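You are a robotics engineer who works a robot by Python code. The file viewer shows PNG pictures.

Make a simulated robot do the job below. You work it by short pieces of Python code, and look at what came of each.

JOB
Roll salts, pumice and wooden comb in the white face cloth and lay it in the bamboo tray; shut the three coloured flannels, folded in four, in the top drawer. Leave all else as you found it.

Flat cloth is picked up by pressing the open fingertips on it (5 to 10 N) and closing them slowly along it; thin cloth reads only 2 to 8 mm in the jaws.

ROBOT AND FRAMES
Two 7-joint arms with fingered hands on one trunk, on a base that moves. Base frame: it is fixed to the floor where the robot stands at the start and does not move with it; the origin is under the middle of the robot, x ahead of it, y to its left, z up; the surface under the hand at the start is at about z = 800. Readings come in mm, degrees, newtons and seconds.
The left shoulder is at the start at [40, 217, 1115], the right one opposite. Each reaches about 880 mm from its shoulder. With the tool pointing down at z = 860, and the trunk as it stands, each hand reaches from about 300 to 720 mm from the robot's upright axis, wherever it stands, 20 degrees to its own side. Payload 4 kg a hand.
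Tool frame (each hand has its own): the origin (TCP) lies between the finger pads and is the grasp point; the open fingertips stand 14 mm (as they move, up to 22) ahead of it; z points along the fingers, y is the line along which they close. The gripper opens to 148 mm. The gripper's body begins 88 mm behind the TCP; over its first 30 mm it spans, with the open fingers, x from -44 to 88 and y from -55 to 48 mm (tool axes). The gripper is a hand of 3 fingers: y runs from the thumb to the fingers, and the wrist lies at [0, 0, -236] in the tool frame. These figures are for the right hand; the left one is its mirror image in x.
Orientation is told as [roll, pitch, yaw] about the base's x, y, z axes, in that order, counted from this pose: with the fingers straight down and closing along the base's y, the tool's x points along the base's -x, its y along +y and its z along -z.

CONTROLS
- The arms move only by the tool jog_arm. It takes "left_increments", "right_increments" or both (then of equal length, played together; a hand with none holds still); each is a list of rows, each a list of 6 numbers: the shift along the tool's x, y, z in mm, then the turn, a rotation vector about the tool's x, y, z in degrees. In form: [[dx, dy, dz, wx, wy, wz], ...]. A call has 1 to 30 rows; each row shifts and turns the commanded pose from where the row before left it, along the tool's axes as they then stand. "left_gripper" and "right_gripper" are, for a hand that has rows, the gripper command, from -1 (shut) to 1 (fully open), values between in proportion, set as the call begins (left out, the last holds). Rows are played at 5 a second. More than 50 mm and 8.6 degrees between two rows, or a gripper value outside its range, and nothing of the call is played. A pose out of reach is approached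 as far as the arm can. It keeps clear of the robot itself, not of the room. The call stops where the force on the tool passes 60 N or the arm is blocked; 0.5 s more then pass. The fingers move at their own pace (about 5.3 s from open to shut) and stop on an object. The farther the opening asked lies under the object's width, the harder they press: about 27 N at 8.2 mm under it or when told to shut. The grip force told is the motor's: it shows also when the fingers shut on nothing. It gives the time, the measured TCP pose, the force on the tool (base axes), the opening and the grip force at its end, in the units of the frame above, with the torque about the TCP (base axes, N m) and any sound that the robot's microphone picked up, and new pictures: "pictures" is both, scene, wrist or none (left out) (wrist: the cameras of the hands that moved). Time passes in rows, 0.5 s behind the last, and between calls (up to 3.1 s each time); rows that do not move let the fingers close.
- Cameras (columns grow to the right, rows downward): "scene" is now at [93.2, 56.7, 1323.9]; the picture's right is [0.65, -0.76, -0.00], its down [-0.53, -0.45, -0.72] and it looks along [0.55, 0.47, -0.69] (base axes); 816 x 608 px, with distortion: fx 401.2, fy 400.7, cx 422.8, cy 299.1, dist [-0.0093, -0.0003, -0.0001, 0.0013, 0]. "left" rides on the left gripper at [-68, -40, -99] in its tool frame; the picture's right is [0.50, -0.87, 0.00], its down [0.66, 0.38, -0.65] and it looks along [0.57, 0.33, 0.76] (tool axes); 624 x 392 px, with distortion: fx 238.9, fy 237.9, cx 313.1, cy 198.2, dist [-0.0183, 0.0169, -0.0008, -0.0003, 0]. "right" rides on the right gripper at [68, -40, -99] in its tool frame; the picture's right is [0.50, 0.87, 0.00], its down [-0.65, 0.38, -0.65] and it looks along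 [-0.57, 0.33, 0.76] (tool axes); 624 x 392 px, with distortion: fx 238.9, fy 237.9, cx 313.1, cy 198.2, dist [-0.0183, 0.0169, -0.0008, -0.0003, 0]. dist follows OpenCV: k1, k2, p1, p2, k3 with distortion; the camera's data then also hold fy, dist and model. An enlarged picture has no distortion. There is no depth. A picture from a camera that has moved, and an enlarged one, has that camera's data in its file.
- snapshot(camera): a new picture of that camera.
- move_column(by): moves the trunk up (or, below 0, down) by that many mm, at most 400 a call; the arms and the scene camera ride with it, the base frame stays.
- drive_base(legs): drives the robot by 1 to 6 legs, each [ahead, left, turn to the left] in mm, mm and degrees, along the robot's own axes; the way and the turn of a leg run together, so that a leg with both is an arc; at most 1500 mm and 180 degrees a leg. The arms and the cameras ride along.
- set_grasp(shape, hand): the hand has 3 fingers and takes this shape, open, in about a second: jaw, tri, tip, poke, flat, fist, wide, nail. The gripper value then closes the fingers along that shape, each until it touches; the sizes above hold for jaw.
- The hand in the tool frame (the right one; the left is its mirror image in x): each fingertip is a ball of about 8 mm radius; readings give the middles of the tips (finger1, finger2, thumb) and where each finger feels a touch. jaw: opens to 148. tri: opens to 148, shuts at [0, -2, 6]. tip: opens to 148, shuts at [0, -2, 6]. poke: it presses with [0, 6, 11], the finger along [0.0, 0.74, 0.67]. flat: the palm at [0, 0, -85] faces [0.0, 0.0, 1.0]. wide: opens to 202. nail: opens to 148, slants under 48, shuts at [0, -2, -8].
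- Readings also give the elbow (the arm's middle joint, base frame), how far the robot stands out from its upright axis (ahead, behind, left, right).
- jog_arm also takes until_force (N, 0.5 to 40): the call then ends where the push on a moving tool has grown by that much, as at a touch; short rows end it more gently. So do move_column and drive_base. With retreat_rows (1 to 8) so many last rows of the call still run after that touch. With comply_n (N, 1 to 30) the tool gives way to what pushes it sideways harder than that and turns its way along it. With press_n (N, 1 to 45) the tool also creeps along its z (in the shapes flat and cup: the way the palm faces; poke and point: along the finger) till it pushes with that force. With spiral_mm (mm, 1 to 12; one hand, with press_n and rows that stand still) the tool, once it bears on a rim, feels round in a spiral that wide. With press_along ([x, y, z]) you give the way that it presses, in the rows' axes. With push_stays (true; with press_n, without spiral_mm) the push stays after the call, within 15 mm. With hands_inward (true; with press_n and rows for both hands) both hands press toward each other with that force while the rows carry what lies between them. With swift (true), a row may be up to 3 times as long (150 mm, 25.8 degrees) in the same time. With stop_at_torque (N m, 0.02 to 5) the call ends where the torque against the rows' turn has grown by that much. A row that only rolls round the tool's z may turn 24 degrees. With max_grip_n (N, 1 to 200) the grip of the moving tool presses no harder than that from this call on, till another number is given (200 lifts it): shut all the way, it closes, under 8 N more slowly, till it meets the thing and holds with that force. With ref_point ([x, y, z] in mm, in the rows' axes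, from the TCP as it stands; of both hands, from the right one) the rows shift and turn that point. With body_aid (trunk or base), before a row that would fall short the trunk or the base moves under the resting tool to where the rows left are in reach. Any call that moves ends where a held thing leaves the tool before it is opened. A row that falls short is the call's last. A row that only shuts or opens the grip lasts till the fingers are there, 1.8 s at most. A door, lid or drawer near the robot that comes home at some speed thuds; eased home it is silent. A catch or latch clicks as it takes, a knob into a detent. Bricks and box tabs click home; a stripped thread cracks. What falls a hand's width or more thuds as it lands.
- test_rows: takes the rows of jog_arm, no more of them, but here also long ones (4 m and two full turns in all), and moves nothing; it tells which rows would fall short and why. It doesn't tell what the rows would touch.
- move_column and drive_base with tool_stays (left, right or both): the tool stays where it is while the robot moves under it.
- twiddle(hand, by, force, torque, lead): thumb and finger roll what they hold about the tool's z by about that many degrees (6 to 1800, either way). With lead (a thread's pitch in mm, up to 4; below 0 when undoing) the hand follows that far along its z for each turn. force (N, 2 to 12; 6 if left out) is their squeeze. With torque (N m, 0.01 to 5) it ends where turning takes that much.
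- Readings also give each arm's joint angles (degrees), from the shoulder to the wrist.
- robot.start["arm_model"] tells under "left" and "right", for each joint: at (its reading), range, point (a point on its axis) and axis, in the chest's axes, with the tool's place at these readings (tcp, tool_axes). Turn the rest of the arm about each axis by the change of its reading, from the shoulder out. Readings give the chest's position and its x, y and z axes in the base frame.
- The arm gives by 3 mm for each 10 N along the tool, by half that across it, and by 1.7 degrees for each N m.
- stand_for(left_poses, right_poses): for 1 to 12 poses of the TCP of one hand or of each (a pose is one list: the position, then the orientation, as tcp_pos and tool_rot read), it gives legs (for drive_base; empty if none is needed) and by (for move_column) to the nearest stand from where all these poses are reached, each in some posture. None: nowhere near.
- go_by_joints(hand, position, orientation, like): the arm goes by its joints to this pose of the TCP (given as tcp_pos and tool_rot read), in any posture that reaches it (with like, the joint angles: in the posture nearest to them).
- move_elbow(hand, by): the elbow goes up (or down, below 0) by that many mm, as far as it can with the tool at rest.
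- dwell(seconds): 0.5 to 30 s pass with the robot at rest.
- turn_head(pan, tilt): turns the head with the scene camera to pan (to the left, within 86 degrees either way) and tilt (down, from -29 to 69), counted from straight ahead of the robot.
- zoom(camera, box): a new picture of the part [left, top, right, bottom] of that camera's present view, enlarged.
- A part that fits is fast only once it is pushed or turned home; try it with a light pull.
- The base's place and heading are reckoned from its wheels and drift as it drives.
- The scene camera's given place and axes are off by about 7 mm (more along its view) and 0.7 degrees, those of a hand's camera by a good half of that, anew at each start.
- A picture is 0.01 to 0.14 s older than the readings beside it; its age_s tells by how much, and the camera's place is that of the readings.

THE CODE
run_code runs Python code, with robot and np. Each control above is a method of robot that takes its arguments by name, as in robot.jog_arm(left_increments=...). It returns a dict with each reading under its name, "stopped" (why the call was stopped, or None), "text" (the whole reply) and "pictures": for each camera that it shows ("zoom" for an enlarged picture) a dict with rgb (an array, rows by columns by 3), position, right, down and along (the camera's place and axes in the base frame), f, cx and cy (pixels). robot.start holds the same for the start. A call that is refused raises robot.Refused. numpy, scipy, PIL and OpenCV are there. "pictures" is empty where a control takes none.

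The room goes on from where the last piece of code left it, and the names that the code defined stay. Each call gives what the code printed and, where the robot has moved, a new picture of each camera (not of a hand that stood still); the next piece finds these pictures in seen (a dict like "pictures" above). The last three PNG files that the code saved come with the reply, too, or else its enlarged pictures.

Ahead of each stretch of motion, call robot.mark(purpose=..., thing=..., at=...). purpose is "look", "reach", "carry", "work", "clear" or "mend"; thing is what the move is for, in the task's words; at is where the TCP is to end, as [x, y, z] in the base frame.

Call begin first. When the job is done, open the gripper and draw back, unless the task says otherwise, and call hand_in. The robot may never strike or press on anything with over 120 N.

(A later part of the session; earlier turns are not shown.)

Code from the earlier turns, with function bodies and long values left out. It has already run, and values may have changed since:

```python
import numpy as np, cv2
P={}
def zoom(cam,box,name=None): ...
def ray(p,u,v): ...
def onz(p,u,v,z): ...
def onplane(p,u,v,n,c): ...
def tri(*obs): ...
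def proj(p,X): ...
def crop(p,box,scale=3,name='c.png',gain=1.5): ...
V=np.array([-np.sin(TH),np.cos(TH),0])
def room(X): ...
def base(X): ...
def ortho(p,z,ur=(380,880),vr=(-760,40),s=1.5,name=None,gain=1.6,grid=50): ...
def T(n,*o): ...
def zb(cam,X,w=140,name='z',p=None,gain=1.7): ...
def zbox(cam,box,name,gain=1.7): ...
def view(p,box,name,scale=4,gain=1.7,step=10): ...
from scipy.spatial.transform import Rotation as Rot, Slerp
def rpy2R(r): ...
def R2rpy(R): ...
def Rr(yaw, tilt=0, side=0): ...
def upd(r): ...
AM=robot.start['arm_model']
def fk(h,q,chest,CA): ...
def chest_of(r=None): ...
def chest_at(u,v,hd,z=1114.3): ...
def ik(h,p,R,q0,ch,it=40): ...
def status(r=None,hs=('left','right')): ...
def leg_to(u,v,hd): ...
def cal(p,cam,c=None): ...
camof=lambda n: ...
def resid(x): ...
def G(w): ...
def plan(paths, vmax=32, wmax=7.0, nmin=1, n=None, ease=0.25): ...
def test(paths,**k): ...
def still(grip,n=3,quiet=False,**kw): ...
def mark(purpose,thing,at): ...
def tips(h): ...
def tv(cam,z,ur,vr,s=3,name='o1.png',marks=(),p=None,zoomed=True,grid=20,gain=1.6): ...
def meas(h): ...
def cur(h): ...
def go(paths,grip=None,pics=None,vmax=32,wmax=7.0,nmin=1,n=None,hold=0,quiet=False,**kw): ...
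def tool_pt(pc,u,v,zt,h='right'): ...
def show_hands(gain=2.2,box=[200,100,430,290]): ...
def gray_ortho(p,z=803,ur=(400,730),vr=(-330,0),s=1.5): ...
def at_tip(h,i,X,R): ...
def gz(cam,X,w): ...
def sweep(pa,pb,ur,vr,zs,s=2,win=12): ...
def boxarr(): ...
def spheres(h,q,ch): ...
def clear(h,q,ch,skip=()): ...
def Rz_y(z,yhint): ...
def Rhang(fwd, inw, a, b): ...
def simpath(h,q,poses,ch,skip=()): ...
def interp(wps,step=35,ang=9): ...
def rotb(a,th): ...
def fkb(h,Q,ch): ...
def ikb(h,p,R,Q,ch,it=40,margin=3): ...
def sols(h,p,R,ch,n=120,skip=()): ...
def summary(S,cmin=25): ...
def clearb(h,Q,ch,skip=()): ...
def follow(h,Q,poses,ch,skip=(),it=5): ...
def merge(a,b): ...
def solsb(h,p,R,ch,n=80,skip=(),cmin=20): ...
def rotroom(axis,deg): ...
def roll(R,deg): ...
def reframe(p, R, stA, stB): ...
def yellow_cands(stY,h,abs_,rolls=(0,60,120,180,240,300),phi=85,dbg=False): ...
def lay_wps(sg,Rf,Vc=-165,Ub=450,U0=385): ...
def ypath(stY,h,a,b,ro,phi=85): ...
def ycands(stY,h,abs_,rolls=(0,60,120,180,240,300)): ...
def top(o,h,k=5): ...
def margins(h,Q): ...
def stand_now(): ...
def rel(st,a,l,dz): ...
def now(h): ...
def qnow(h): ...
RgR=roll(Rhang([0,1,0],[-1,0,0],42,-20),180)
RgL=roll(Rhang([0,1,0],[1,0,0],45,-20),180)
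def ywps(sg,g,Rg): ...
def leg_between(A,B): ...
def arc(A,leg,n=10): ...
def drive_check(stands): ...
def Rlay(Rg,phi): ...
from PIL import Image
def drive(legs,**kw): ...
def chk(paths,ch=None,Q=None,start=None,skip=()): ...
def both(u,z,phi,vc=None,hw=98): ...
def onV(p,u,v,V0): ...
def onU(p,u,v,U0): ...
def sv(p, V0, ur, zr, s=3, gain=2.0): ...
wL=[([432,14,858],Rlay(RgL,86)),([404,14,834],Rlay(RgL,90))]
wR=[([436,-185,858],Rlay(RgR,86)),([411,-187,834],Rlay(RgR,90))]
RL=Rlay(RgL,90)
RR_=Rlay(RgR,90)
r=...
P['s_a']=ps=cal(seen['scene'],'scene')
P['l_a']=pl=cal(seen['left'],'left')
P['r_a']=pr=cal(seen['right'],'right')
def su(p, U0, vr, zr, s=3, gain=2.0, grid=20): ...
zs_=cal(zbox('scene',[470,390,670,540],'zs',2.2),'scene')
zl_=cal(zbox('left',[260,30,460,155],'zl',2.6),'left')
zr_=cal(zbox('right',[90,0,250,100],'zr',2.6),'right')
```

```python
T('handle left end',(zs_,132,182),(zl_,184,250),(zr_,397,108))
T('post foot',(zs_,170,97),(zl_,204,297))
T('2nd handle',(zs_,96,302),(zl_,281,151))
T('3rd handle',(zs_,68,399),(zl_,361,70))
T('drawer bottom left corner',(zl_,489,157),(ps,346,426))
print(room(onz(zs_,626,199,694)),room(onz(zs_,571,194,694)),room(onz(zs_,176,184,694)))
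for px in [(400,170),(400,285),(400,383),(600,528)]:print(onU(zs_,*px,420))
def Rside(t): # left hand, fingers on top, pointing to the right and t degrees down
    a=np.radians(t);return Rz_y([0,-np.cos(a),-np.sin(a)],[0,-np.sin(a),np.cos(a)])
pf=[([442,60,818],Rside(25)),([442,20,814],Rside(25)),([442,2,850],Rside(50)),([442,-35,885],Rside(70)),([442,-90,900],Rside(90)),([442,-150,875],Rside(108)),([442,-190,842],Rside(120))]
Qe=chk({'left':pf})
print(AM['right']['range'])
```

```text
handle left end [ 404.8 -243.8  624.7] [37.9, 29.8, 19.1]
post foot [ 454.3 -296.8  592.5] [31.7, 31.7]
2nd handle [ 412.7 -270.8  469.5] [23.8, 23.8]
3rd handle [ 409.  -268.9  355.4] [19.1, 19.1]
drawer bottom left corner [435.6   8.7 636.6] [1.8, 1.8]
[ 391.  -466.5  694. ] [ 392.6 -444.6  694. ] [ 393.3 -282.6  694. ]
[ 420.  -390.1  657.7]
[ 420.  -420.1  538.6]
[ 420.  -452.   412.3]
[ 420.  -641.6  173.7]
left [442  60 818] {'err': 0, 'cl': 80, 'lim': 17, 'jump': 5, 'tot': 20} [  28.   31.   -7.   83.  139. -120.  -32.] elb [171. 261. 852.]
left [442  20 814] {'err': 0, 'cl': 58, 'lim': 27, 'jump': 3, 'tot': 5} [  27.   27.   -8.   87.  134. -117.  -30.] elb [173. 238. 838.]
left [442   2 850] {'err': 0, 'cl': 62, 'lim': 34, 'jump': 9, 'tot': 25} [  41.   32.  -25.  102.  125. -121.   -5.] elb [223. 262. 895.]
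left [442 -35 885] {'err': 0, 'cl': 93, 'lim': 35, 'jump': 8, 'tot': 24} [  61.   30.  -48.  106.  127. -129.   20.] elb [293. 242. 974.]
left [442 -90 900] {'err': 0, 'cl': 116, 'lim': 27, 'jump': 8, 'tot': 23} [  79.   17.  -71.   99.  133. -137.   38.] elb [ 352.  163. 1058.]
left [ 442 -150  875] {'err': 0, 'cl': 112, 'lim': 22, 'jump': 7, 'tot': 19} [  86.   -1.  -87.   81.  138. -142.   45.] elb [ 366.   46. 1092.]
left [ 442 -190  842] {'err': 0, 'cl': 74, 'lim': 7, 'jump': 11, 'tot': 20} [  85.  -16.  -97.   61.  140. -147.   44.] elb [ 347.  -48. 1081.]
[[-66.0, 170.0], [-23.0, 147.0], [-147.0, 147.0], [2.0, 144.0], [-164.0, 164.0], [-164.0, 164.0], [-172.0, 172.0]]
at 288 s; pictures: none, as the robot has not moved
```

```python
T('handle left end',(zs_,132,182),(zr_,397,108))
T('post top',(zs_,176,184),(zr_,283,30))
T('2nd handle',(zs_,96,302),(zl_,184,250))
T('2nd post foot',(zs_,130,228),(zl_,204,297))
T('3rd handle',(zs_,68,399),(zl_,281,151))
T('3rd post foot',(zs_,99,328),(zl_,297,200))
for U0 in (375,380,385):print(onU(zs_,132,182,U0),onU(zs_,626,199,U0))
```

```text
handle left end [ 392.2 -262.9  699.6] [1.3, 1.3]
post top [ 394.9 -282.   693.8] [1.6, 1.6]
2nd handle [ 392.1 -263.3  579.3] [0.9, 0.9]
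2nd post foot [ 427.1 -282.8  580.1] [0.4, 0.4]
3rd handle [ 391.8 -263.3  458.4] [1.0, 1.0]
3rd post foot [ 428.2 -282.9  458.2] [0.5, 0.5]
[ 375.  -257.3  731.8] [ 375.  -449.9  726.6]
[ 380.  -259.2  721.7] [ 380.  -455.1  716.4]
[ 385.  -261.1  711.6] [ 385.  -460.3  706.2]
at 288 s; pictures: none, as the robot has not moved
```

```python
def Rfront(t,yaw=0): # pointing ahead and t degrees down, fingers on top
    a=np.radians(t);return rotroom([0,0,1],yaw)@Rz_y([np.cos(a),0,-np.sin(a)],[np.sin(a),0,np.cos(a)])
Rn=now('right')[1]
Rmid=Slerp([0,1],Rot.from_matrix([Rn,Rfront(40)]))(0.55).as_matrix()
for u0 in(-29,-80):
  for zc in (1115,):
    ch=chest_at(u0,-150,2,zc);print('stand',u0,zc)
    pr_=[([345,-330,860],Rmid),([335,-365,750],Rfront(40)),([390,-365,700],Rfront(40)),([280,-365,700],Rfront(40)),([160,-365,700],Rfront(40))]
    Q0,_=ikb('right',base(now('right')[0]),Rn,np.atleast_2d(qnow('right')),ch)
    chk({'right':pr_},ch=ch,Q={'right':Q0},skip=('counter',))
```

```text
stand -29 1115
right [ 345 -330  860] {'err': 67, 'cl': -37, 'lim': 0, 'jump': 19, 'tot': 105} [  31.   75.  -49.  144. -148.   59.  172.] elb [ 109. -708. 1025.]
right [ 335 -365  750] {'err': 215, 'cl': -14, 'lim': 0, 'jump': 27, 'tot': 66} [ -23.   25.   -6.  144. -164.   96.  172.] elb [ -78. -518.  798.]
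right [ 390 -365  700] {'err': 218, 'cl': 11, 'lim': 0, 'jump': 4, 'tot': 9} [ -18.   19.   -7.  143. -164.   87.  172.] elb [ -52. -486.  778.]
right [ 280 -365  700] {'err': 213, 'cl': -22, 'lim': 0, 'jump': 5, 'tot': 20} [ -38.    7.    0.  144. -164.   78.  170.] elb [-175. -415.  810.]
right [ 160 -365  700] {'err': 143, 'cl': -75, 'lim': 0, 'jump': 21, 'tot': 47} [ -60.  -21.   16.  144. -158.   46.  128.] elb [-267. -251.  917.]
stand -80 1115
right [ 345 -330  860] {'err': 50, 'cl': -26, 'lim': 0, 'jump': 17, 'tot': 102} [  42.   71.  -57.  139. -141.   57.  172.] elb [  89. -697. 1021.]
right [ 335 -365  750] {'err': 212, 'cl': -5, 'lim': 0, 'jump': 25, 'tot': 60} [ -13.   28.  -10.  144. -164.   98.  172.] elb [ -69. -534.  793.]
right [ 390 -365  700] {'err': 218, 'cl': 40, 'lim': 0, 'jump': 6, 'tot': 13} [  -9.   22.  -10.  135. -164.   86.  172.] elb [ -49. -494.  774.]
right [ 280 -365  700] {'err': 217, 'cl': 5, 'lim': 0, 'jump': 5, 'tot': 19} [ -28.   14.   -3.  144. -164.   84.  172.] elb [-166. -459.  788.]
right [ 160 -365  700] {'err': 204, 'cl': -78, 'lim': 0, 'jump': 18, 'tot': 47} [ -49.  -20.   16.  144. -164.   57.  133.] elb [-277. -254.  867.]
at 288 s; pictures: none, as the robot has not moved
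```

```python
def mid(Ra,Rb,f=.5): return Slerp([0,1],Rot.from_matrix([Ra,Rb]))(f).as_matrix()
for ro in(180,120,60,-60,-120):
  for t in (25,40):
    Rh=roll(Rfront(t),ro)
    ch=chest_at(-70,-150,2,1115)
    w=[now('right'),([350,-320,870],mid(Rn,Rh)),([335,-365,740],Rh),([390,-365,700],Rh),([160,-365,700],Rh)]
    Q0,_=ikb('right',base(now('right')[0]),Rn,np.atleast_2d(qnow('right')),ch)
    Q1,d1=follow('right',Q0,interp(w[:4]),ch,('counter',));Q2,d2=follow('right',Q1,interp(w[3:]),ch,('counter',))
    print(ro,t,room(Rh[:,1]),{k:round(float(v[0])) for k,v in d1.items()},Q1[0].round(),{k:round(float(v[0])) for k,v in d2.items()},Q2[0].round())
```

```text
180 25 [-0.4 -0.  -0.9] {'err': 253, 'cl': -70, 'lim': 0, 'jump': 23, 'tot': 178} [  92.  -23. -147.  141. -164.  114.  172.] {'err': 237, 'cl': -117, 'lim': 0, 'jump': 6, 'tot': 40} [  58.  -23. -147.  144. -164.  152.  172.]
180 40 [-0.6 -0.  -0.8] {'err': 179, 'cl': -6, 'lim': 0, 'jump': 19, 'tot': 162} [  97.   -2. -147.  139. -164.   99.  150.] {'err': 196, 'cl': -117, 'lim': 0, 'jump': 12, 'tot': 48} [  66.  -23. -147.  144. -164.  140.  172.]
120 25 [-0.2 -0.9 -0.5] {'err': 256, 'cl': -66, 'lim': 0, 'jump': 13, 'tot': 154} [  93.  -23. -147.  140. -164.  113.  115.] {'err': 244, 'cl': -117, 'lim': 0, 'jump': 6, 'tot': 39} [  58.  -23. -147.  142. -164.  150.  120.]
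120 40 [-0.3 -0.9 -0.4] {'err': 190, 'cl': -19, 'lim': 0, 'jump': 14, 'tot': 149} [  98.   -6. -147.  140. -164.   99.   95.] {'err': 205, 'cl': -117, 'lim': 0, 'jump': 11, 'tot': 49} [  67.  -23. -147.  144. -164.  137.  124.]
60 25 [ 0.2 -0.9  0.5] {'err': 66, 'cl': -127, 'lim': 0, 'jump': 43, 'tot': 246} [ -10.  -23.   29.  122. -164.   57.  172.] {'err': 30, 'cl': -127, 'lim': 0, 'jump': 10, 'tot': 51} [ -55.  -20.   16.  134. -125.   29.  165.]
60 40 [ 0.3 -0.9  0.4] {'err': 167, 'cl': -127, 'lim': 0, 'jump': 33, 'tot': 238} [  -6.  -23.   26.  133. -164.   84.  172.] {'err': 140, 'cl': -127, 'lim': 0, 'jump': 8, 'tot': 41} [ -47.  -23.   25.  144. -162.   62.  172.]
-60 25 [0.2 0.9 0.5] {'err': 354, 'cl': -20, 'lim': 0, 'jump': 19, 'tot': 173} [  65.   57. -114.  144. -164.  107.  172.] {'err': 387, 'cl': -20, 'lim': 0, 'jump': 14, 'tot': 50} [  71.   23. -140.  144. -164.  150.  172.]
-60 40 [0.3 0.9 0.4] {'err': 255, 'cl': -12, 'lim': 0, 'jump': 19, 'tot': 143} [  53.   58.  -97.  141. -164.   94.  172.] {'err': 340, 'cl': 11, 'lim': 0, 'jump': 7, 'tot': 41} [  65.   50. -129.  144. -164.  130.  172.]
-120 25 [-0.2  0.9 -0.5] {'err': 242, 'cl': -25, 'lim': 0, 'jump': 26, 'tot': 179} [  92.   -2. -147.  144. -164.  122.  172.] {'err': 232, 'cl': -117, 'lim': 0, 'jump': 7, 'tot': 43} [  58.  -23. -147.  144. -164.  164.  172.]
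-120 40 [-0.3  0.9 -0.4] {'err': 203, 'cl': 10, 'lim': 0, 'jump': 27, 'tot': 157} [  94.   20. -147.  139. -164.  102.  172.] {'err': 190, 'cl': -117, 'lim': 0, 'jump': 8, 'tot': 51} [  65.  -23. -147.  144. -164.  153.  172.]
at 288 s; pictures: none, as the robot has not moved
```

```python
def Rbar(t,yaw,flip=0,ro=0):
    a,b=np.radians([t,yaw]);z=np.array([np.cos(a)*np.cos(b),np.cos(a)*np.sin(b),-np.sin(a)])
    y=np.cross(z,V);y*=np.sign(y[2]+y[0])  # across the bar, up/forward
    return roll(Rz_y(z,y),ro)
res=[]
for zc in(1115,1000,900):
  ch=chest_at(-80,-150,2,zc)
  Q0,_=ikb('right',base(now('right')[0]),Rn,np.atleast_2d(qnow('right')),ch)
  for t in(35,50):
    for yaw in(0,30,50):
      for ro in(0,-60,-120,180,120):
        Rh=Rbar(t,yaw,ro=ro)
        w=[now('right'),([350,-320,870],mid(Rn,Rh)),([335,-380,740],Rh),([390,-350,700],Rh),([165,-350,700],Rh)]
        Q1,d1=follow('right',Q0,interp(w[:4],50,13),ch,('counter',),it=4)
        if d1['err'][0]>5: continue
        Q2,d2=follow('right',Q1,interp(w[3:],50),ch,('counter',),it=4)
        print(zc,t,yaw,ro,{k:round(float(v[0])) for k,v in d1.items()},Q1[0].round(),{k:round(float(v[0])) for k,v in d2.items()},Q2[0].round())
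print('any posture')
for zc in(1115,950):
  ch=chest_at(-80,-150,2,zc)
  for ro in(0,180):
    Rh=roll(Rfront(40),ro)
    Q=solsb('right',[390,-365,700],Rh,ch,100,skip=('counter',))
    if not len(Q): print(zc,ro,'none');continue
    Q2,d=follow('right',Q,interp([([390,-365,700],Rh),([165,-365,700],Rh)]),ch,('counter',))
    ok=np.where((d['err']<4)&(d['cl']>10))[0]
    print(zc,ro,len(Q),len(ok))
    for i in ok[np.argsort(-d['lim'][ok])][:4]:print('  ',Q[i].round(),Q2[i].round(),round(d['lim'][i]),round(d['cl'][i]))
```

```text
1115 35 50 -60 {'err': 0, 'cl': -37, 'lim': 20, 'jump': 26, 'tot': 101} [  34.   64.  -74.  108. -134.   12.  145.] {'err': 8, 'cl': -24, 'lim': 0, 'jump': 17, 'tot': 77} [ -43.   62.  -18.  133. -164.   15.  148.]
1115 35 50 -120 {'err': 0, 'cl': -36, 'lim': 14, 'jump': 23, 'tot': 100} [  39.   64.  -81.  108. -144.   10.   99.] {'err': 11, 'cl': -24, 'lim': 0, 'jump': 19, 'tot': 82} [ -43.   62.  -18.  133. -164.   15.   88.]
1115 35 50 180 {'err': 1, 'cl': -37, 'lim': 0, 'jump': 14, 'tot': 106} [  45.   64.  -88.  108. -161.    8.   58.] {'err': 13, 'cl': -25, 'lim': 0, 'jump': 20, 'tot': 87} [ -43.   62.  -18.  133. -164.   15.   28.]
1115 50 50 -60 {'err': 0, 'cl': -31, 'lim': 16, 'jump': 19, 'tot': 86} [  49.   62.  -84.  112. -138.   36.  153.] {'err': 92, 'cl': -36, 'lim': 0, 'jump': 22, 'tot': 72} [ -15.   73.  -46.  144. -164.   47.  170.]
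1115 50 50 -120 {'err': 0, 'cl': -31, 'lim': 17, 'jump': 16, 'tot': 80} [  53.   62.  -89.  113. -139.   34.   96.] {'err': 115, 'cl': -39, 'lim': 0, 'jump': 19, 'tot': 67} [  -5.   75.  -58.  144. -164.   48.  117.]
1115 50 50 180 {'err': 0, 'cl': -30, 'lim': 16, 'jump': 11, 'tot': 85} [  58.   62.  -96.  113. -141.   31.   42.] {'err': 124, 'cl': -39, 'lim': 0, 'jump': 18, 'tot': 68} [  -1.   75.  -63.  144. -164.   48.   59.]
1115 50 50 120 {'err': 0, 'cl': -29, 'lim': 13, 'jump': 11, 'tot': 118} [  65.   61. -106.  113. -145.   27.  -10.] {'err': 133, 'cl': -40, 'lim': 0, 'jump': 17, 'tot': 66} [   4.   76.  -68.  144. -164.   49.    2.]
1000 35 50 -60 {'err': 0, 'cl': -52, 'lim': 10, 'jump': 23, 'tot': 97} [  52.   72.  -80.  123. -133.   23.  151.] {'err': 117, 'cl': -59, 'lim': 0, 'jump': 22, 'tot': 94} [   1.   94.  -65.  144. -164.   18.  172.]
1000 35 50 -120 {'err': 0, 'cl': -52, 'lim': 9, 'jump': 21, 'tot': 98} [  55.   73.  -84.  123. -134.   22.   94.] {'err': 322, 'cl': -59, 'lim': 0, 'jump': 23, 'tot': 89} [   3.   93.  -70.  144. -164.   37.  171.]
1000 35 50 180 {'err': 0, 'cl': -52, 'lim': 6, 'jump': 16, 'tot': 106} [  60.   73.  -90.  123. -137.   20.   38.] {'err': 321, 'cl': -59, 'lim': 0, 'jump': 22, 'tot': 85} [   9.   93.  -76.  144. -164.   37.  110.]
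1000 35 50 120 {'err': 0, 'cl': -52, 'lim': 2, 'jump': 15, 'tot': 138} [  69.   72. -100.  123. -143.   18.  -13.] {'err': 320, 'cl': -59, 'lim': 0, 'jump': 20, 'tot': 79} [  17.   93.  -83.  144. -164.   37.   49.]
1000 50 50 -60 {'err': 0, 'cl': -44, 'lim': 9, 'jump': 15, 'tot': 75} [  64.   68.  -84.  125. -130.   49.  150.] {'err': 158, 'cl': -59, 'lim': 0, 'jump': 10, 'tot': 42} [  42.   94.  -94.  144. -164.   46.  172.]
1000 50 50 -120 {'err': 0, 'cl': -44, 'lim': 9, 'jump': 14, 'tot': 74} [  66.   68.  -86.  125. -130.   48.   91.] {'err': 192, 'cl': -60, 'lim': 0, 'jump': 12, 'tot': 47} [  43.   94.  -97.  144. -164.   48.  128.]
1000 50 50 180 {'err': 0, 'cl': -44, 'lim': 9, 'jump': 11, 'tot': 82} [  70.   68.  -91.  125. -130.   46.   33.] {'err': 191, 'cl': -60, 'lim': 0, 'jump': 11, 'tot': 46} [  47.   94. -102.  144. -164.   48.   68.]
1000 50 50 120 {'err': 0, 'cl': -44, 'lim': 7, 'jump': 11, 'tot': 131} [  75.   68.  -98.  125. -130.   43.  -24.] {'err': 189, 'cl': -60, 'lim': 0, 'jump': 10, 'tot': 43} [  54.   94. -108.  144. -164.   48.    7.]
900 35 50 -60 {'err': 0, 'cl': -57, 'lim': 5, 'jump': 17, 'tot': 89} [  66.   77.  -78.  131. -119.   36.  144.] {'err': 210, 'cl': -60, 'lim': 0, 'jump': 13, 'tot': 48} [  52.  119.  -94.  144. -155.   13.  171.]
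900 35 50 -120 {'err': 0, 'cl': -57, 'lim': 5, 'jump': 22, 'tot': 95} [  68.   77.  -80.  131. -119.   35.   85.] {'err': 210, 'cl': -60, 'lim': 0, 'jump': 13, 'tot': 48} [  52.  119.  -94.  144. -156.   13.  111.]
900 35 50 180 {'err': 0, 'cl': -57, 'lim': 5, 'jump': 16, 'tot': 102} [  72.   77.  -84.  131. -119.   34.   26.] {'err': 210, 'cl': -60, 'lim': 0, 'jump': 13, 'tot': 47} [  54.  119.  -96.  144. -151.   13.   47.]
900 35 50 120 {'err': 0, 'cl': -57, 'lim': 2, 'jump': 19, 'tot': 146} [  79.   77.  -92.  131. -120.   32.  -32.] {'err': 210, 'cl': -60, 'lim': 0, 'jump': 13, 'tot': 47} [  58.  119.  -98.  144. -143.   15.  -22.]
900 50 50 -60 {'err': 0, 'cl': -46, 'lim': 7, 'jump': 15, 'tot': 66} [  78.   70.  -81.  129. -119.   61.  146.] {'err': 237, 'cl': -60, 'lim': 0, 'jump': 16, 'tot': 49} [  71.  113.  -85.  144. -125.   48.  153.]
900 50 50 -120 {'err': 0, 'cl': -46, 'lim': 7, 'jump': 13, 'tot': 69} [  79.   70.  -81.  129. -119.   61.   86.] {'err': 237, 'cl': -60, 'lim': 0, 'jump': 16, 'tot': 48} [  72.  113.  -86.  144. -125.   49.   93.]
900 50 50 180 {'err': 0, 'cl': -46, 'lim': 7, 'jump': 11, 'tot': 84} [  81.   70.  -84.  129. -118.   60.   27.] {'err': 236, 'cl': -60, 'lim': 0, 'jump': 16, 'tot': 48} [  74.  113.  -88.  144. -124.   50.   32.]
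900 50 50 120 {'err': 0, 'cl': -46, 'lim': 7, 'jump': 12, 'tot': 138} [  85.   70.  -89.  129. -118.   58.  -32.] {'err': 233, 'cl': -60, 'lim': 0, 'jump': 16, 'tot': 48} [  79.  113.  -91.  144. -124.   53.  -30.]
any posture
1115 0 26 0
1115 180 35 0
950 0 none
950 180 none
at 288 s; pictures: none, as the robot has not moved
```

```python
print(AM['right']['point'],AM['right']['axis'],AM['right']['at'],AM['right']['tcp'])
import time;t0=time.time()
for (u0,v0,zc) in[(-70,-150,1250),(-70,-100,1250),(-130,-120,1200),(-200,-150,1115),(-200,-100,1115)]:
  ch=chest_at(u0,v0,0,zc)
  for t,yaw in[(35,0),(50,0),(40,25)]:
    for ro in(0,180):
      Rh=Rbar(t,yaw,ro=ro)
      Q=solsb('right',[390,-365,700],Rh,ch,40,skip=('counter',))
      if not len(Q): continue
      Q2,d=follow('right',Q,interp([([390,-365,700],Rh),([165,-365,700],Rh)],50),ch,('counter',),it=4)
      ok=np.where((d['err']<4)&(d['cl']>10))[0]
      if len(ok):
        print(u0,v0,zc,t,yaw,ro,len(Q),len(ok))
        for i in ok[np.argsort(-d['lim'][ok])][:2]:print('    ',Q[i].round(),Q2[i].round(),round(d['lim'][i]),round(d['cl'][i]),round(d['tot'][i]))
print(time.time()-t0)
```

```text
[[34.7, -145.8, 1.1], [34.7, -215.9, 1.1], [103.9, -300.4, 10.4], [287.3, -478.6, 40.0], [359.5, -424.5, 65.6], [462.0, -272.3, 110.5], [462.5, -272.2, 55.5]] [[0.0, -1.0, 0.0006], [0.1317, -0.0006, -0.9913], [0.6313, -0.7709, 0.0843], [-0.2598, -0.1078, 0.9596], [0.5426, 0.8058, 0.2374], [-0.1301, 0.8558, -0.5006], [0.0082, 0.0007, -1.0]] [97.3, 50.44, -80.21, 104.99, -128.48, 130.05, 98.98] [463.9, -272.1, -125.2]
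-70 -150 1250 40 25 0 16 14
     [ 27.  49. -82.  96. -16. -33. 101.] [ -6.  57. -77. 114. -44. -51. 118.] 30 12 33
     [  3.  39. -41.  96.  18. -29.  42.] [-39.  36. -22. 114.  -9. -19.  43.] 27 12 42
-70 -150 1250 40 25 180 16 12
     [  46.   47. -111.   96.  -25.  -42.  -50.] [  21.   55. -113.  114.  -38.  -70.  -43.] 30 20 28
     [ 32.  49. -90.  96. -19. -35. -71.] [  2.  57. -87. 114. -43. -56. -56.] 30 14 30
-70 -100 1250 35 0 0 13 13
     [ 34.  46. -99.  97. 129.  68. -91.] [  10.   52. -104.  111.   95.   95.  -96.] 33 26 34
     [  19.   46.  -76.   97.  131.   59. -102.] [ -8.  52. -79. 111.  97.  79. -98.] 33 26 34
-70 -100 1250 35 0 180 14 14
     [  41.   45. -110.   97.  -11.  -73.  -46.] [  16.   50. -112.  111.  -24. -100.  -34.] 33 48 29
     [  36.   46. -102.   97.  -13.  -69.  -52.] [  10.   52. -105.  111.  -27.  -95.  -39.] 33 48 27
-70 -100 1250 50 0 0 12 12
     [ 32.  48. -85. 101.  12. -62.  95.] [  5.  56. -88. 121. -13. -81. 116.] 23 30 29
     [ 29.  48. -80. 101.  12. -61.  92.] [  1.  56. -82. 121. -14. -79. 113.] 23 30 29
-70 -100 1250 50 0 180 9 9
     [ 29.  48. -81. 101.  12. -62. -88.] [  1.  56. -83. 121. -14. -79. -67.] 23 48 29
     [   5.   38.  -41.  101.   17.  -60. -122.] [ -32.   43.  -35.  121.  -14.  -58. -105.] 23 48 37
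-70 -100 1250 40 25 0 16 14
     [ 37.  54. -98.  93. 132.  30. -71.] [ 10.  63. -98. 111. 100.  57. -73.] 33 44 33
     [  44.   53. -108.   93.  -35.  -34.  134.] [  19.   62. -110.  111.  -48.  -62.  142.] 30 47 28
-70 -100 1250 40 25 180 23 17
     [  45.   53. -109.   93.  -35.  -35.  -45.] [  20.   62. -111.  111.  -47.  -63.  -37.] 33 47 28
     [ 36.  54. -96.  93. -31. -30. -58.] [  8.  63. -95. 111. -50. -55. -44.] 33 44 29
-130 -120 1200 35 0 0 10 10
     [  13.   39.  -51.  100.  148.   56. -131.] [ -21.   46.  -48.  122.  115.   65. -120.] 22 28 35
     [  13.   39.  -52.  100.  147.   56. -131.] [ -20.   46.  -49.  122.  115.   65. -119.] 22 28 35
-130 -120 1200 35 0 180 13 13
     [  45.   45. -101.  100.  141.   69.   82.] [  22.   52. -107.  122.  104.   99.   74.] 22 28 37
     [  45.   45. -101.  100.  141.   69.   82.] [  22.   52. -107.  122.  104.   99.   74.] 22 28 37
-130 -120 1200 50 0 0 10 10
     [  62.   43. -115.  101.   22.  -63.  111.] [  38.   53. -117.  130.    6.  -97.  130.] 14 36 34
     [ 50.  46. -97. 101.  24. -65.  98.] [  26.   56. -101.  130.    4.  -92.  118.] 14 36 31
-130 -120 1200 50 0 180 12 12
     [ 51.  45. -99. 101.  24. -65. -81.] [  27.   56. -102.  130.    4.  -92.  -61.] 14 35 31
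     [ 34.  45. -73. 101.  26. -67. -99.] [  6.  55. -75. 130.   2. -85. -78.] 14 35 32
-130 -120 1200 40 25 0 16 14
     [  59.   50. -116.   95.  -20.  -34.  128.] [  36.   63. -118.  121.  -33.  -63.  134.] 23 23 31
     [ 40.  52. -87.  95.  -3. -28.  93.] [  4.  65. -77. 121. -32. -47. 113.] 23 18 36
-130 -120 1200 40 25 180 23 17
     [  59.   50. -116.   95.  -20.  -34.  -52.] [  36.   63. -118.  121.  -33.  -63.  -46.] 23 23 31
     [ 47.  52. -97.  95. -10. -29. -74.] [ 17.  65. -93. 121. -33. -53. -59.] 23 16 32
-200 -150 1115 35 0 0 15 14
     [  24.   34.  -47.  103.  158.   68. -150.] [  -7.   44.  -49.  135.  128.   83. -144.] 9 21 36
     [  58.   42.  -99.  103.  157.   71. -109.] [  40.   51. -109.  135.  116.  109. -119.] 9 21 43
-200 -150 1115 35 0 180 14 14
     [ 20.  31. -40. 103. 158.  68.  23.] [-13.  40. -40. 135. 131.  79.  31.] 9 21 37
     [ 24.  34. -46. 103. 158.  68.  30.] [ -7.  44. -48. 135. 128.  83.  36.] 9 21 36
-200 -150 1115 50 0 0 9 8
     [  83.   35. -127.  101.   38.  -60.  112.] [  66.   46. -129.  139.   30. -106.  139.] 5 47 48
     [  76.   39. -116.  101.   40.  -63.  103.] [  59.   49. -119.  139.   30. -106.  131.] 5 45 44
-200 -150 1115 50 0 180 7 7
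     [ 19.  13. -15. 101. 159.  92. -20.] [-14.  20. -16. 139. 148.  99. -15.] 5 47 40
     [  91.   29. -142.  101.   34.  -55.  -55.] [  75.   39. -142.  139.   31. -107.  -29.] 5 47 53
-200 -150 1115 40 25 0 12 5
     [ 23.  37. -35.  98.  49. -53.  32.] [-17.  47. -23. 134.  26. -54.  48.] 10 46 43
     [  85.   40. -139.   97.  -10.  -35.  140.] [  72.   55. -144.  134.  -12.  -74.  139.] 3 15 40
-200 -150 1115 40 25 180 10 4
     [  31.   44.  -52.   98.   44.  -45. -136.] [  -8.   56.  -39.  134.   14.  -53. -113.] 10 11 43
     [  15.   21.  -11.   98.   54.  -69. -167.] [ -23.   25.   -2.  134.   47.  -66. -162.] 8 101 41
-200 -100 1115 35 0 0 12 12
     [  66.   47. -111.  102.  157.   64.  -98.] [  48.   58. -120.  135.  118.  100. -107.] 9 58 42
     [  73.   44. -122.  102.   11.  -65.  126.] [  52.   57. -124.  135.    1. -102.  138.] 9 62 38
-200 -100 1115 35 0 180 14 14
     [ 57.  48. -98. 102. 158.  63.  73.] [  38.   60. -106.  135.  120.   95.   69.] 9 51 41
     [ 53.  49. -93. 102.  13. -63. -77.] [ 29.  61. -96. 135.  -4. -92. -60.] 9 49 34
-200 -100 1115 50 0 0 14 14
     [  68.   47. -103.  100.   40.  -60.   90.] [  49.   62. -107.  138.   22.  -91.  115.] 6 47 39
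     [  66.   47. -100.  100.   40.  -61.   88.] [  47.   62. -103.  138.   22.  -91.  113.] 6 46 39
-200 -100 1115 50 0 180 9 8
     [  86.   40. -132.  100.   33.  -52.  -69.] [  70.   55. -134.  138.   21.  -93.  -48.] 6 67 43
     [  83.   42. -127.  100.   35.  -53.  -74.] [  67.   57. -129.  138.   21.  -93.  -51.] 6 61 42
-200 -100 1115 40 25 0 26 17
     [  78.   50. -126.   95.   -8.  -24.  122.] [  63.   70. -129.  130.  -20.  -54.  125.] 14 20 36
     [  78.   50. -126.   95.   -8.  -24.  121.] [  62.   70. -128.  130.  -19.  -54.  125.] 14 20 36
-200 -100 1115 40 25 180 23 17
     [  75.   51. -121.   95.   -3.  -24.  -66.] [  57.   71. -121.  130.  -18.  -52.  -59.] 14 17 36
     [  74.   52. -120.   95.   -2.  -24.  -68.] [  55.   72. -119.  130.  -18.  -52.  -60.] 14 17 36
0.7214994430541992
at 288 s; pictures: none, as the robot has not moved
```

```python
zq=cal(zbox('left',[270,100,430,260],'zl',2.0),'left')
Image.fromarray(sv(zq,35,(360,530),(760,840),s=5,gain=2.2)).save('o2.png')
pf=[([442,62,816],Rside(25)),([442,20,814],Rside(25)),([442,48,858],Rside(45)),([442,72,900],Rside(62)),([442,25,905],Rside(90)),([442,-30,880],Rside(115)),([442,-76,838],Rside(130))]
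Qe=chk({'left':pf})
```

```text
left [442  62 816] {'err': 0, 'cl': 80, 'lim': 17, 'jump': 5, 'tot': 20} [  28.   31.   -7.   83.  139. -120.  -32.] elb [170. 261. 852.]
left [442  20 814] {'err': 0, 'cl': 58, 'lim': 27, 'jump': 3, 'tot': 5} [  27.   27.   -8.   87.  134. -117.  -30.] elb [173. 238. 838.]
left [442  48 858] {'err': 0, 'cl': 75, 'lim': 31, 'jump': 6, 'tot': 18} [  39.   36.  -19.   98.  132. -121.  -12.] elb [203. 286. 898.]
left [442  72 900] {'err': 0, 'cl': 29, 'lim': 28, 'jump': 8, 'tot': 16} [  54.   42.  -34.  103.  136. -129.    4.] elb [236. 312. 971.]
left [442  25 905] {'err': 0, 'cl': 33, 'lim': 24, 'jump': 8, 'tot': 32} [  77.   33.  -66.  105.  137. -140.   31.] elb [ 312.  256. 1054.]
left [442 -30 880] {'err': 0, 'cl': 113, 'lim': 18, 'jump': 9, 'tot': 27} [  89.   13.  -93.   95.  143. -146.   47.] elb [ 362.  138. 1108.]
left [442 -76 838] {'err': 0, 'cl': 64, 'lim': 15, 'jump': 10, 'tot': 18} [  88.   -4. -106.   78.  146. -149.   51.] elb [ 365.   30. 1095.]
at 288 s; pictures: zl.png, o2.png
```

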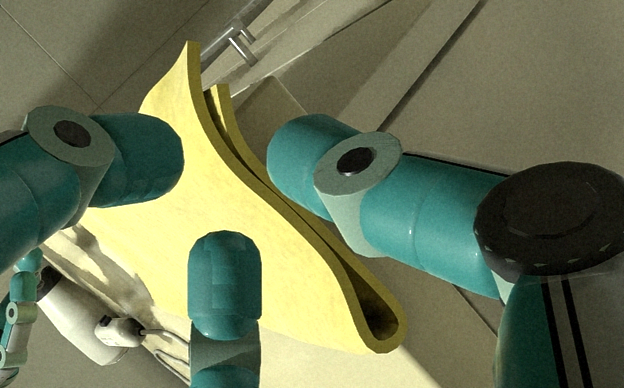

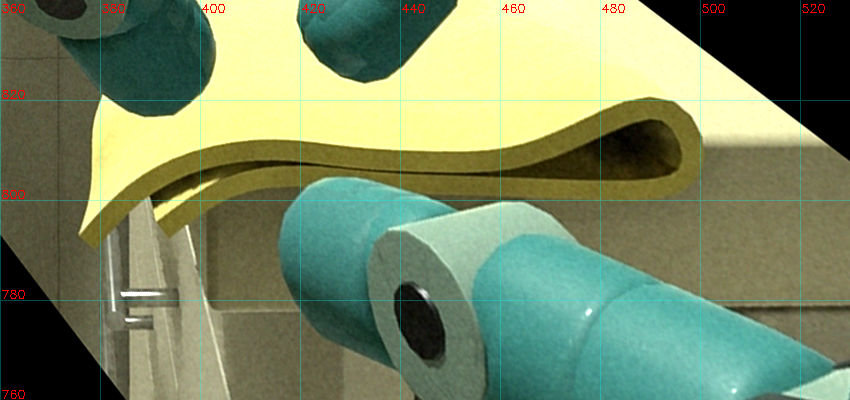

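```python
mark('reach','yellow flannel',[444,20,812])
r=go({'left':[([440,68,820],Rside(27)),([444,20,812],Rside(25))]},grip={'left':50},vmax=16,pics='wrist')
print(tips('left'))
Image.fromarray(np.clip(r['pictures']['left']['rgb']*2.,0,255).astype('uint8')).save('o2.png')
tv('scene',810,(350,560),(-260,90),s=2.6,name='o1.png')
```

```text
t 290.2 stopped: None
left tcp [443.9  20.8 811.7] z [0.0, -0.91, -0.42] y [0.0, -0.42, 0.91] F [-0.5  0.8  1.4] w 49.7 gf 0.0 elb [170.4 239.7 838. ] q [  27.   27.   -8.   88.  134. -116.  -30.]
robot [ -28.7 -149.6] hd 2.0 chest z 1114.9 out [550.0, 280.0, 450.0, 560.0]
[[415.6   7.9 824.6]
 [473.3   8.3 824.1]
 [444.3  29.3 779.8]]
at 290 s; pictures: scene, left, o2.png, o1.png
```

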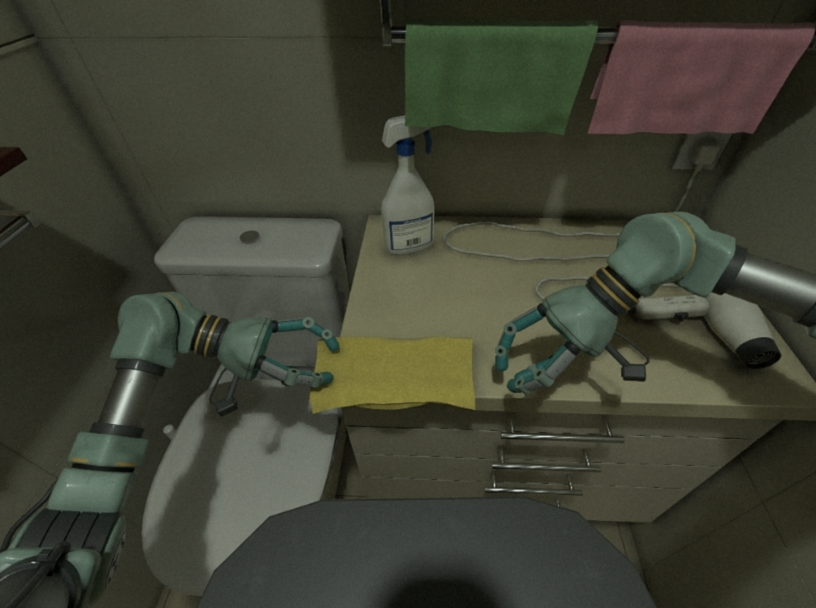

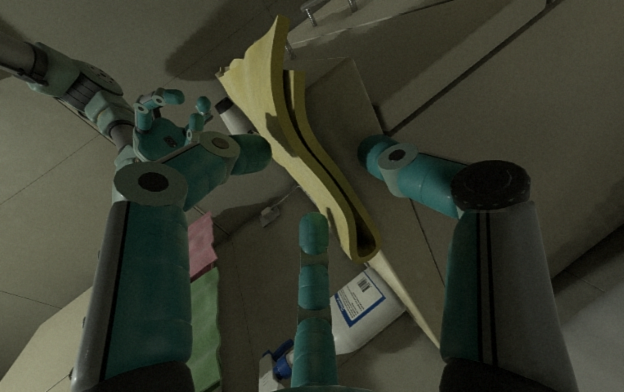

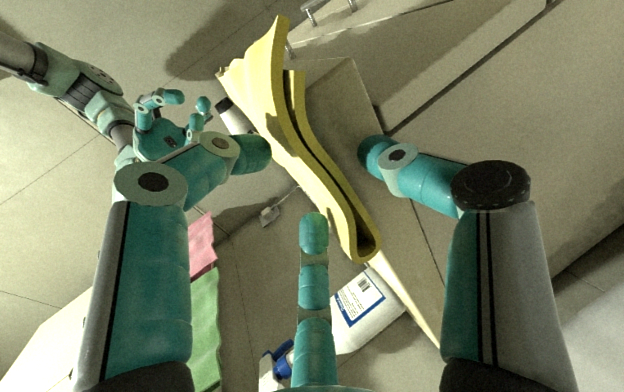

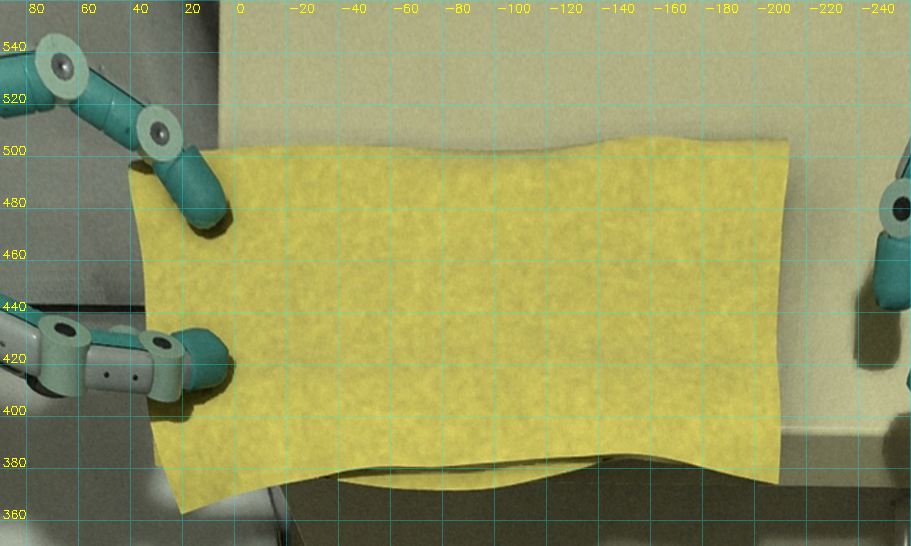

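```python
r=still({'left':0},n=8,max_grip_n=15)
print(r['left_fingertips'])
Image.fromarray(np.clip(robot.snapshot(camera='left')['pictures']['left']['rgb']*2.,0,255).astype('uint8')).save('o2.png')
mark('work','yellow flannel',[444,66,898])
r=go({'left':[([444,40,858],Rside(45)),([444,66,898],Rside(62))]},vmax=14,wmax=5,pics='both')
tv('scene',810,(350,560),(-260,130),s=2.3,name='o1.png')
```

```text
t 294.0 stopped: None
left tcp [444.  21. 812.] z [0.01, -0.91, -0.42] y [0.0, -0.42, 0.91] F [-0.1  1.1  2.1] w 1.0 gf 14.6 elb [170.4 239.7 838. ] q [  27.   27.   -8.   88.  134. -116.  -30.]
robot [ -28.7 -149.6] hd 2.0 chest z 1114.9 out [550.0, 280.0, 450.0, 560.0]
  > left_touch: [-, -, [-4.1, -10.2, 15.0]]
[[-1.1, 7.4, 5.2], [11.1, 7.4, 5.3], [-0.2, -8.0, 6.4]]
t 296.6 stopped: None
left tcp [444.1  65.8 898. ] z [0.0, -0.47, -0.88] y [0.0, -0.88, 0.47] F [-0.3 -0.1 -0.1] w 0.2 gf 15.4 elb [237.4 309.5 968. ] q [  54.   42.  -34.  104.  135. -129.    4.]
robot [ -28.7 -149.6] hd 2.0 chest z 1115.5 out [540.0, 280.0, 530.0, 560.0]
at 297 s; pictures: scene, left, o2.png, o1.png
```

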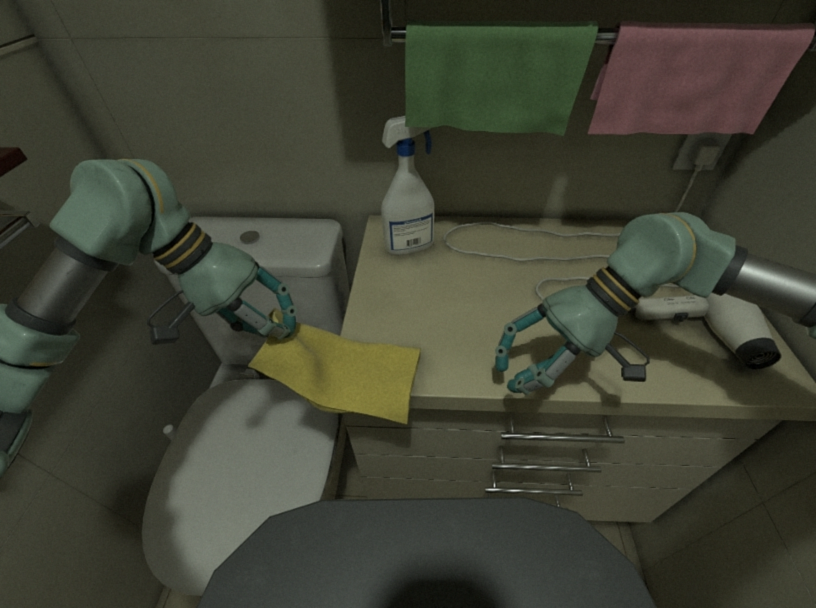

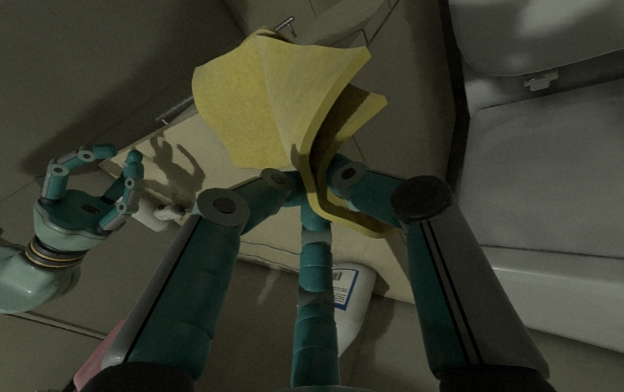

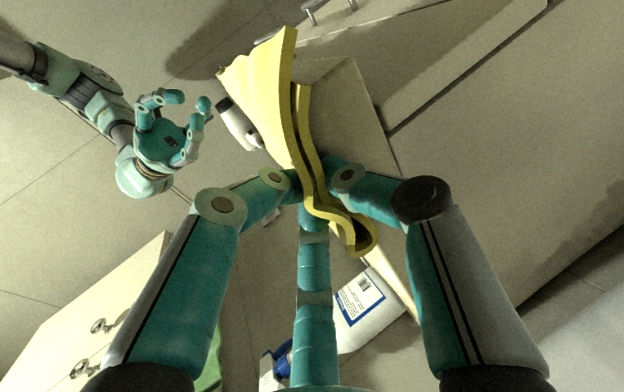

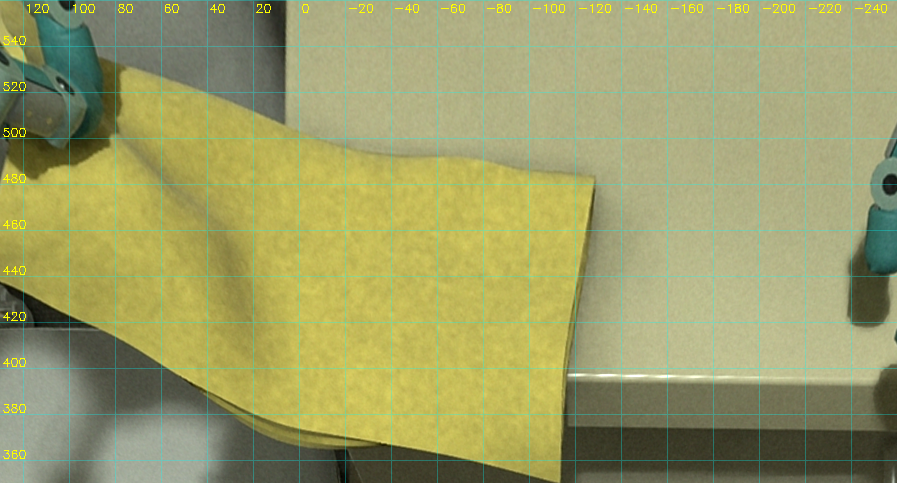

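```python
def Rsd(t,yaw): return rotroom([0,0,1],yaw)@Rside(t)
mark('work','yellow flannel',[478,80,900])
r=go({'left':[([478,80,900],Rsd(65,-12))]},vmax=12,wmax=5,pics='both')
tv('scene',810,(330,560),(-200,130),s=2.6,name='o1.png')
```

```text
t 298.4 stopped: None
left tcp [477.9  79.2 900.4] z [-0.09, -0.41, -0.91] y [-0.19, -0.89, 0.42] F [-1.2  0.3 -0.2] w 0.2 gf 15.2 elb [270.4 288.9 994. ] q [  62.   38.  -40.   90.  141. -138.   -7.]
robot [ -28.7 -149.6] hd 2.0 chest z 1115.5 out [590.0, 280.0, 510.0, 560.0]
at 298 s; pictures: scene, left, o1.png
```

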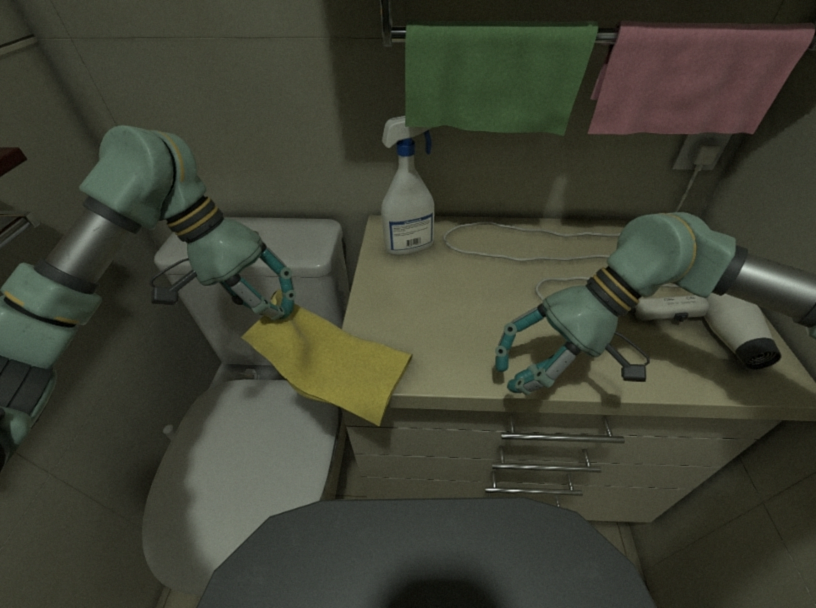

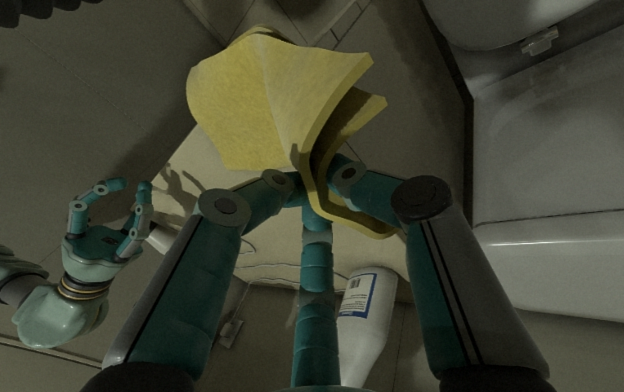

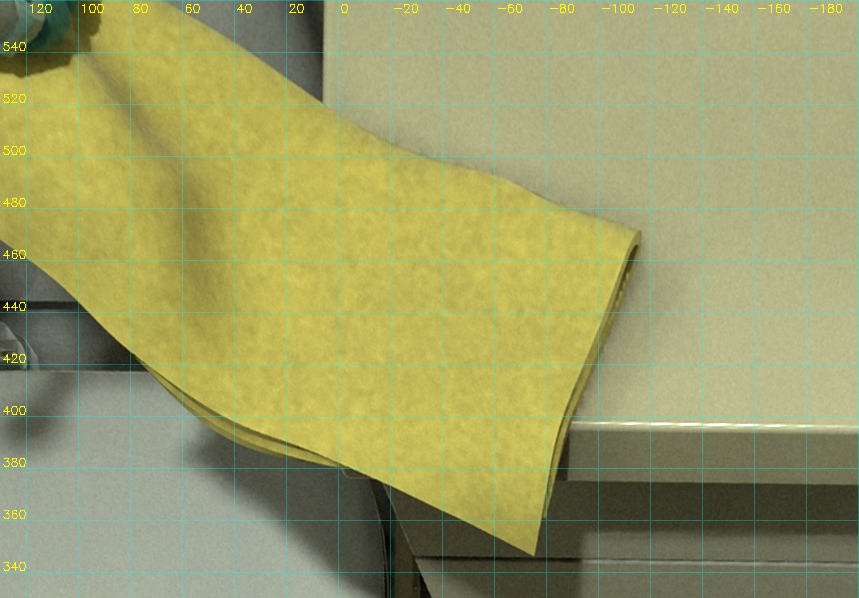

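```python
E0=np.array([413.,-96]);ax=np.array([np.sin(np.radians(21)),np.cos(np.radians(21))])
def sp(s,z): return [*(E0+ax*s),z]
pf=[(sp(135,902),Rsd(90,-18)),(sp(85,884),Rsd(110,-21))]
Qe=chk({'left':pf+[(sp(20,840),Rsd(128,-21))]})
mark('work','yellow flannel',pf[-1][0])
r=go({'left':pf},vmax=14,wmax=6,pics='both')
tv('scene',810,(330,560),(-200,130),s=2.6,name='o1.png')
```

```text
left [461.  30. 902.] {'err': 0, 'cl': 59, 'lim': 19, 'jump': 8, 'tot': 22} [  74.   31.  -62.  101.  137. -145.   12.] elb [ 314.  248. 1042.]
left [443. -17. 884.] {'err': 0, 'cl': 107, 'lim': 16, 'jump': 7, 'tot': 22} [  84.   20.  -84.  105.  136. -148.   30.] elb [ 350.  179. 1083.]
left [420. -77. 840.] {'err': 0, 'cl': 67, 'lim': 16, 'jump': 7, 'tot': 21} [  88.    1. -104.   98.  136. -148.   45.] elb [ 368.   58. 1095.]
t 300.9 stopped: None
left tcp [444.3 -16.8 884.2] z [0.13, 0.31, -0.94] y [-0.34, -0.88, -0.34] F [ 0.4  0.4 -0.7] w 0.0 gf 14.7 elb [ 350.1  183.3 1108. ] q [  89.   21.  -90.  107.  132. -137.   23.]
robot [ -28.7 -149.6] hd 2.0 chest z 1111.6 out [520.0, 280.0, 370.0, 560.0]
at 301 s; pictures: scene, left, o1.png
```

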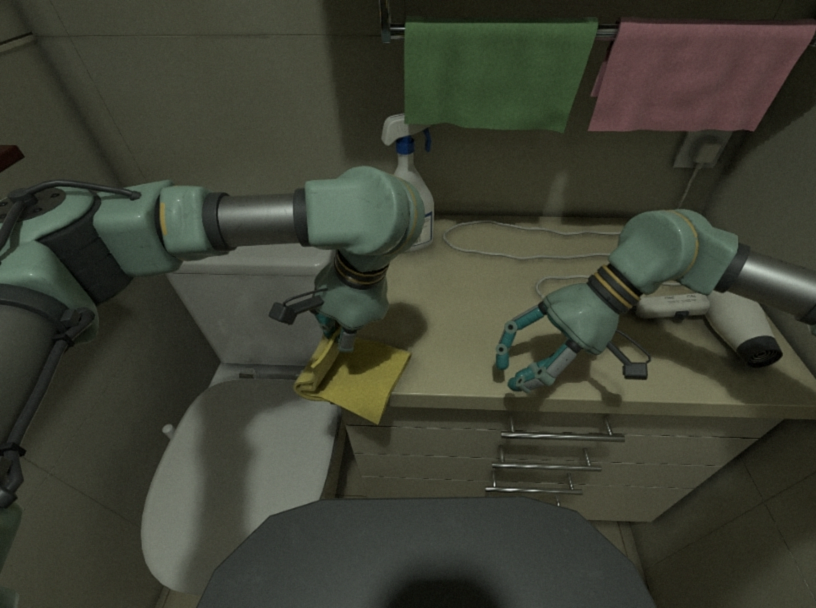

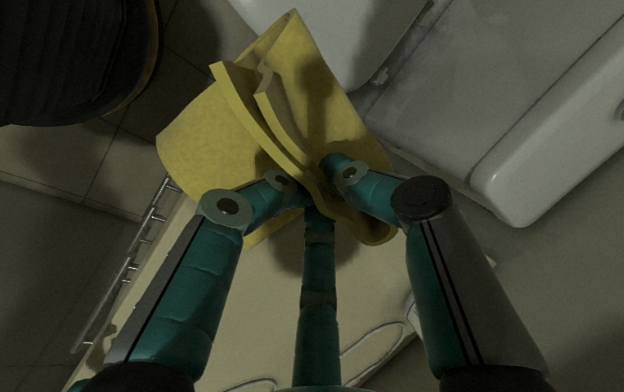

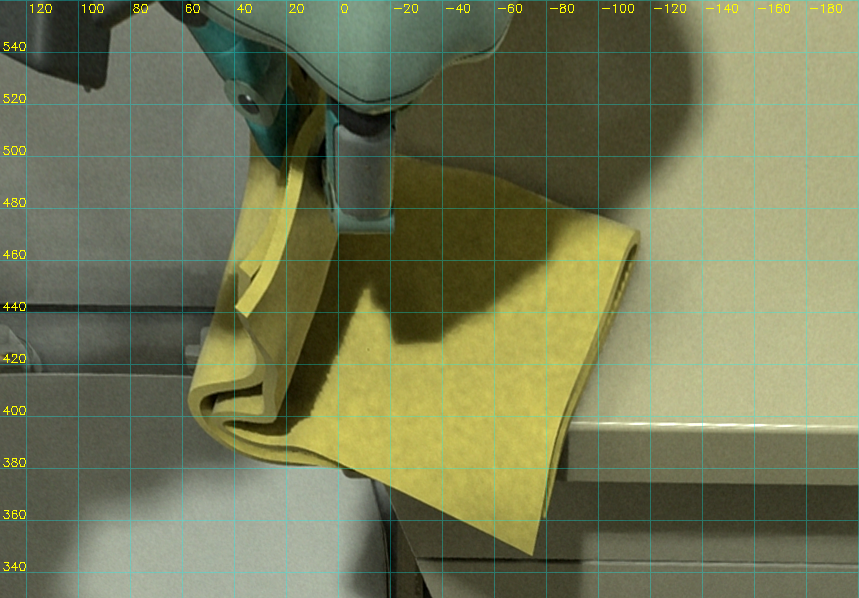

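```python
pf=[(sp(50,868),Rsd(120,-21)),(sp(18,842),Rsd(130,-21))]
mark('work','yellow flannel',pf[-1][0])
r=go({'left':pf},vmax=14,wmax=6,pics='both')
tv('scene',815,(330,560),(-200,130),s=2.6,name='o1.png')
print(tips('left'))
```

```text
t 303.3 stopped: None
left tcp [418.9 -79.6 841.6] z [0.23, 0.6, -0.77] y [-0.27, -0.72, -0.64] F [ 0.3  0.  -1. ] w 0.0 gf 15.2 elb [ 367.2   41.9 1123. ] q [  94.   -2. -110.   99.  135. -139.   41.]
robot [ -28.7 -149.6] hd 2.0 chest z 1110.3 out [520.0, 280.0, 280.0, 560.0]
[[419.6 -82.8 835.5]
 [430.9 -82.3 834.8]
 [423.9 -66.5 842.8]]
at 303 s; pictures: scene, left, o1.png
```

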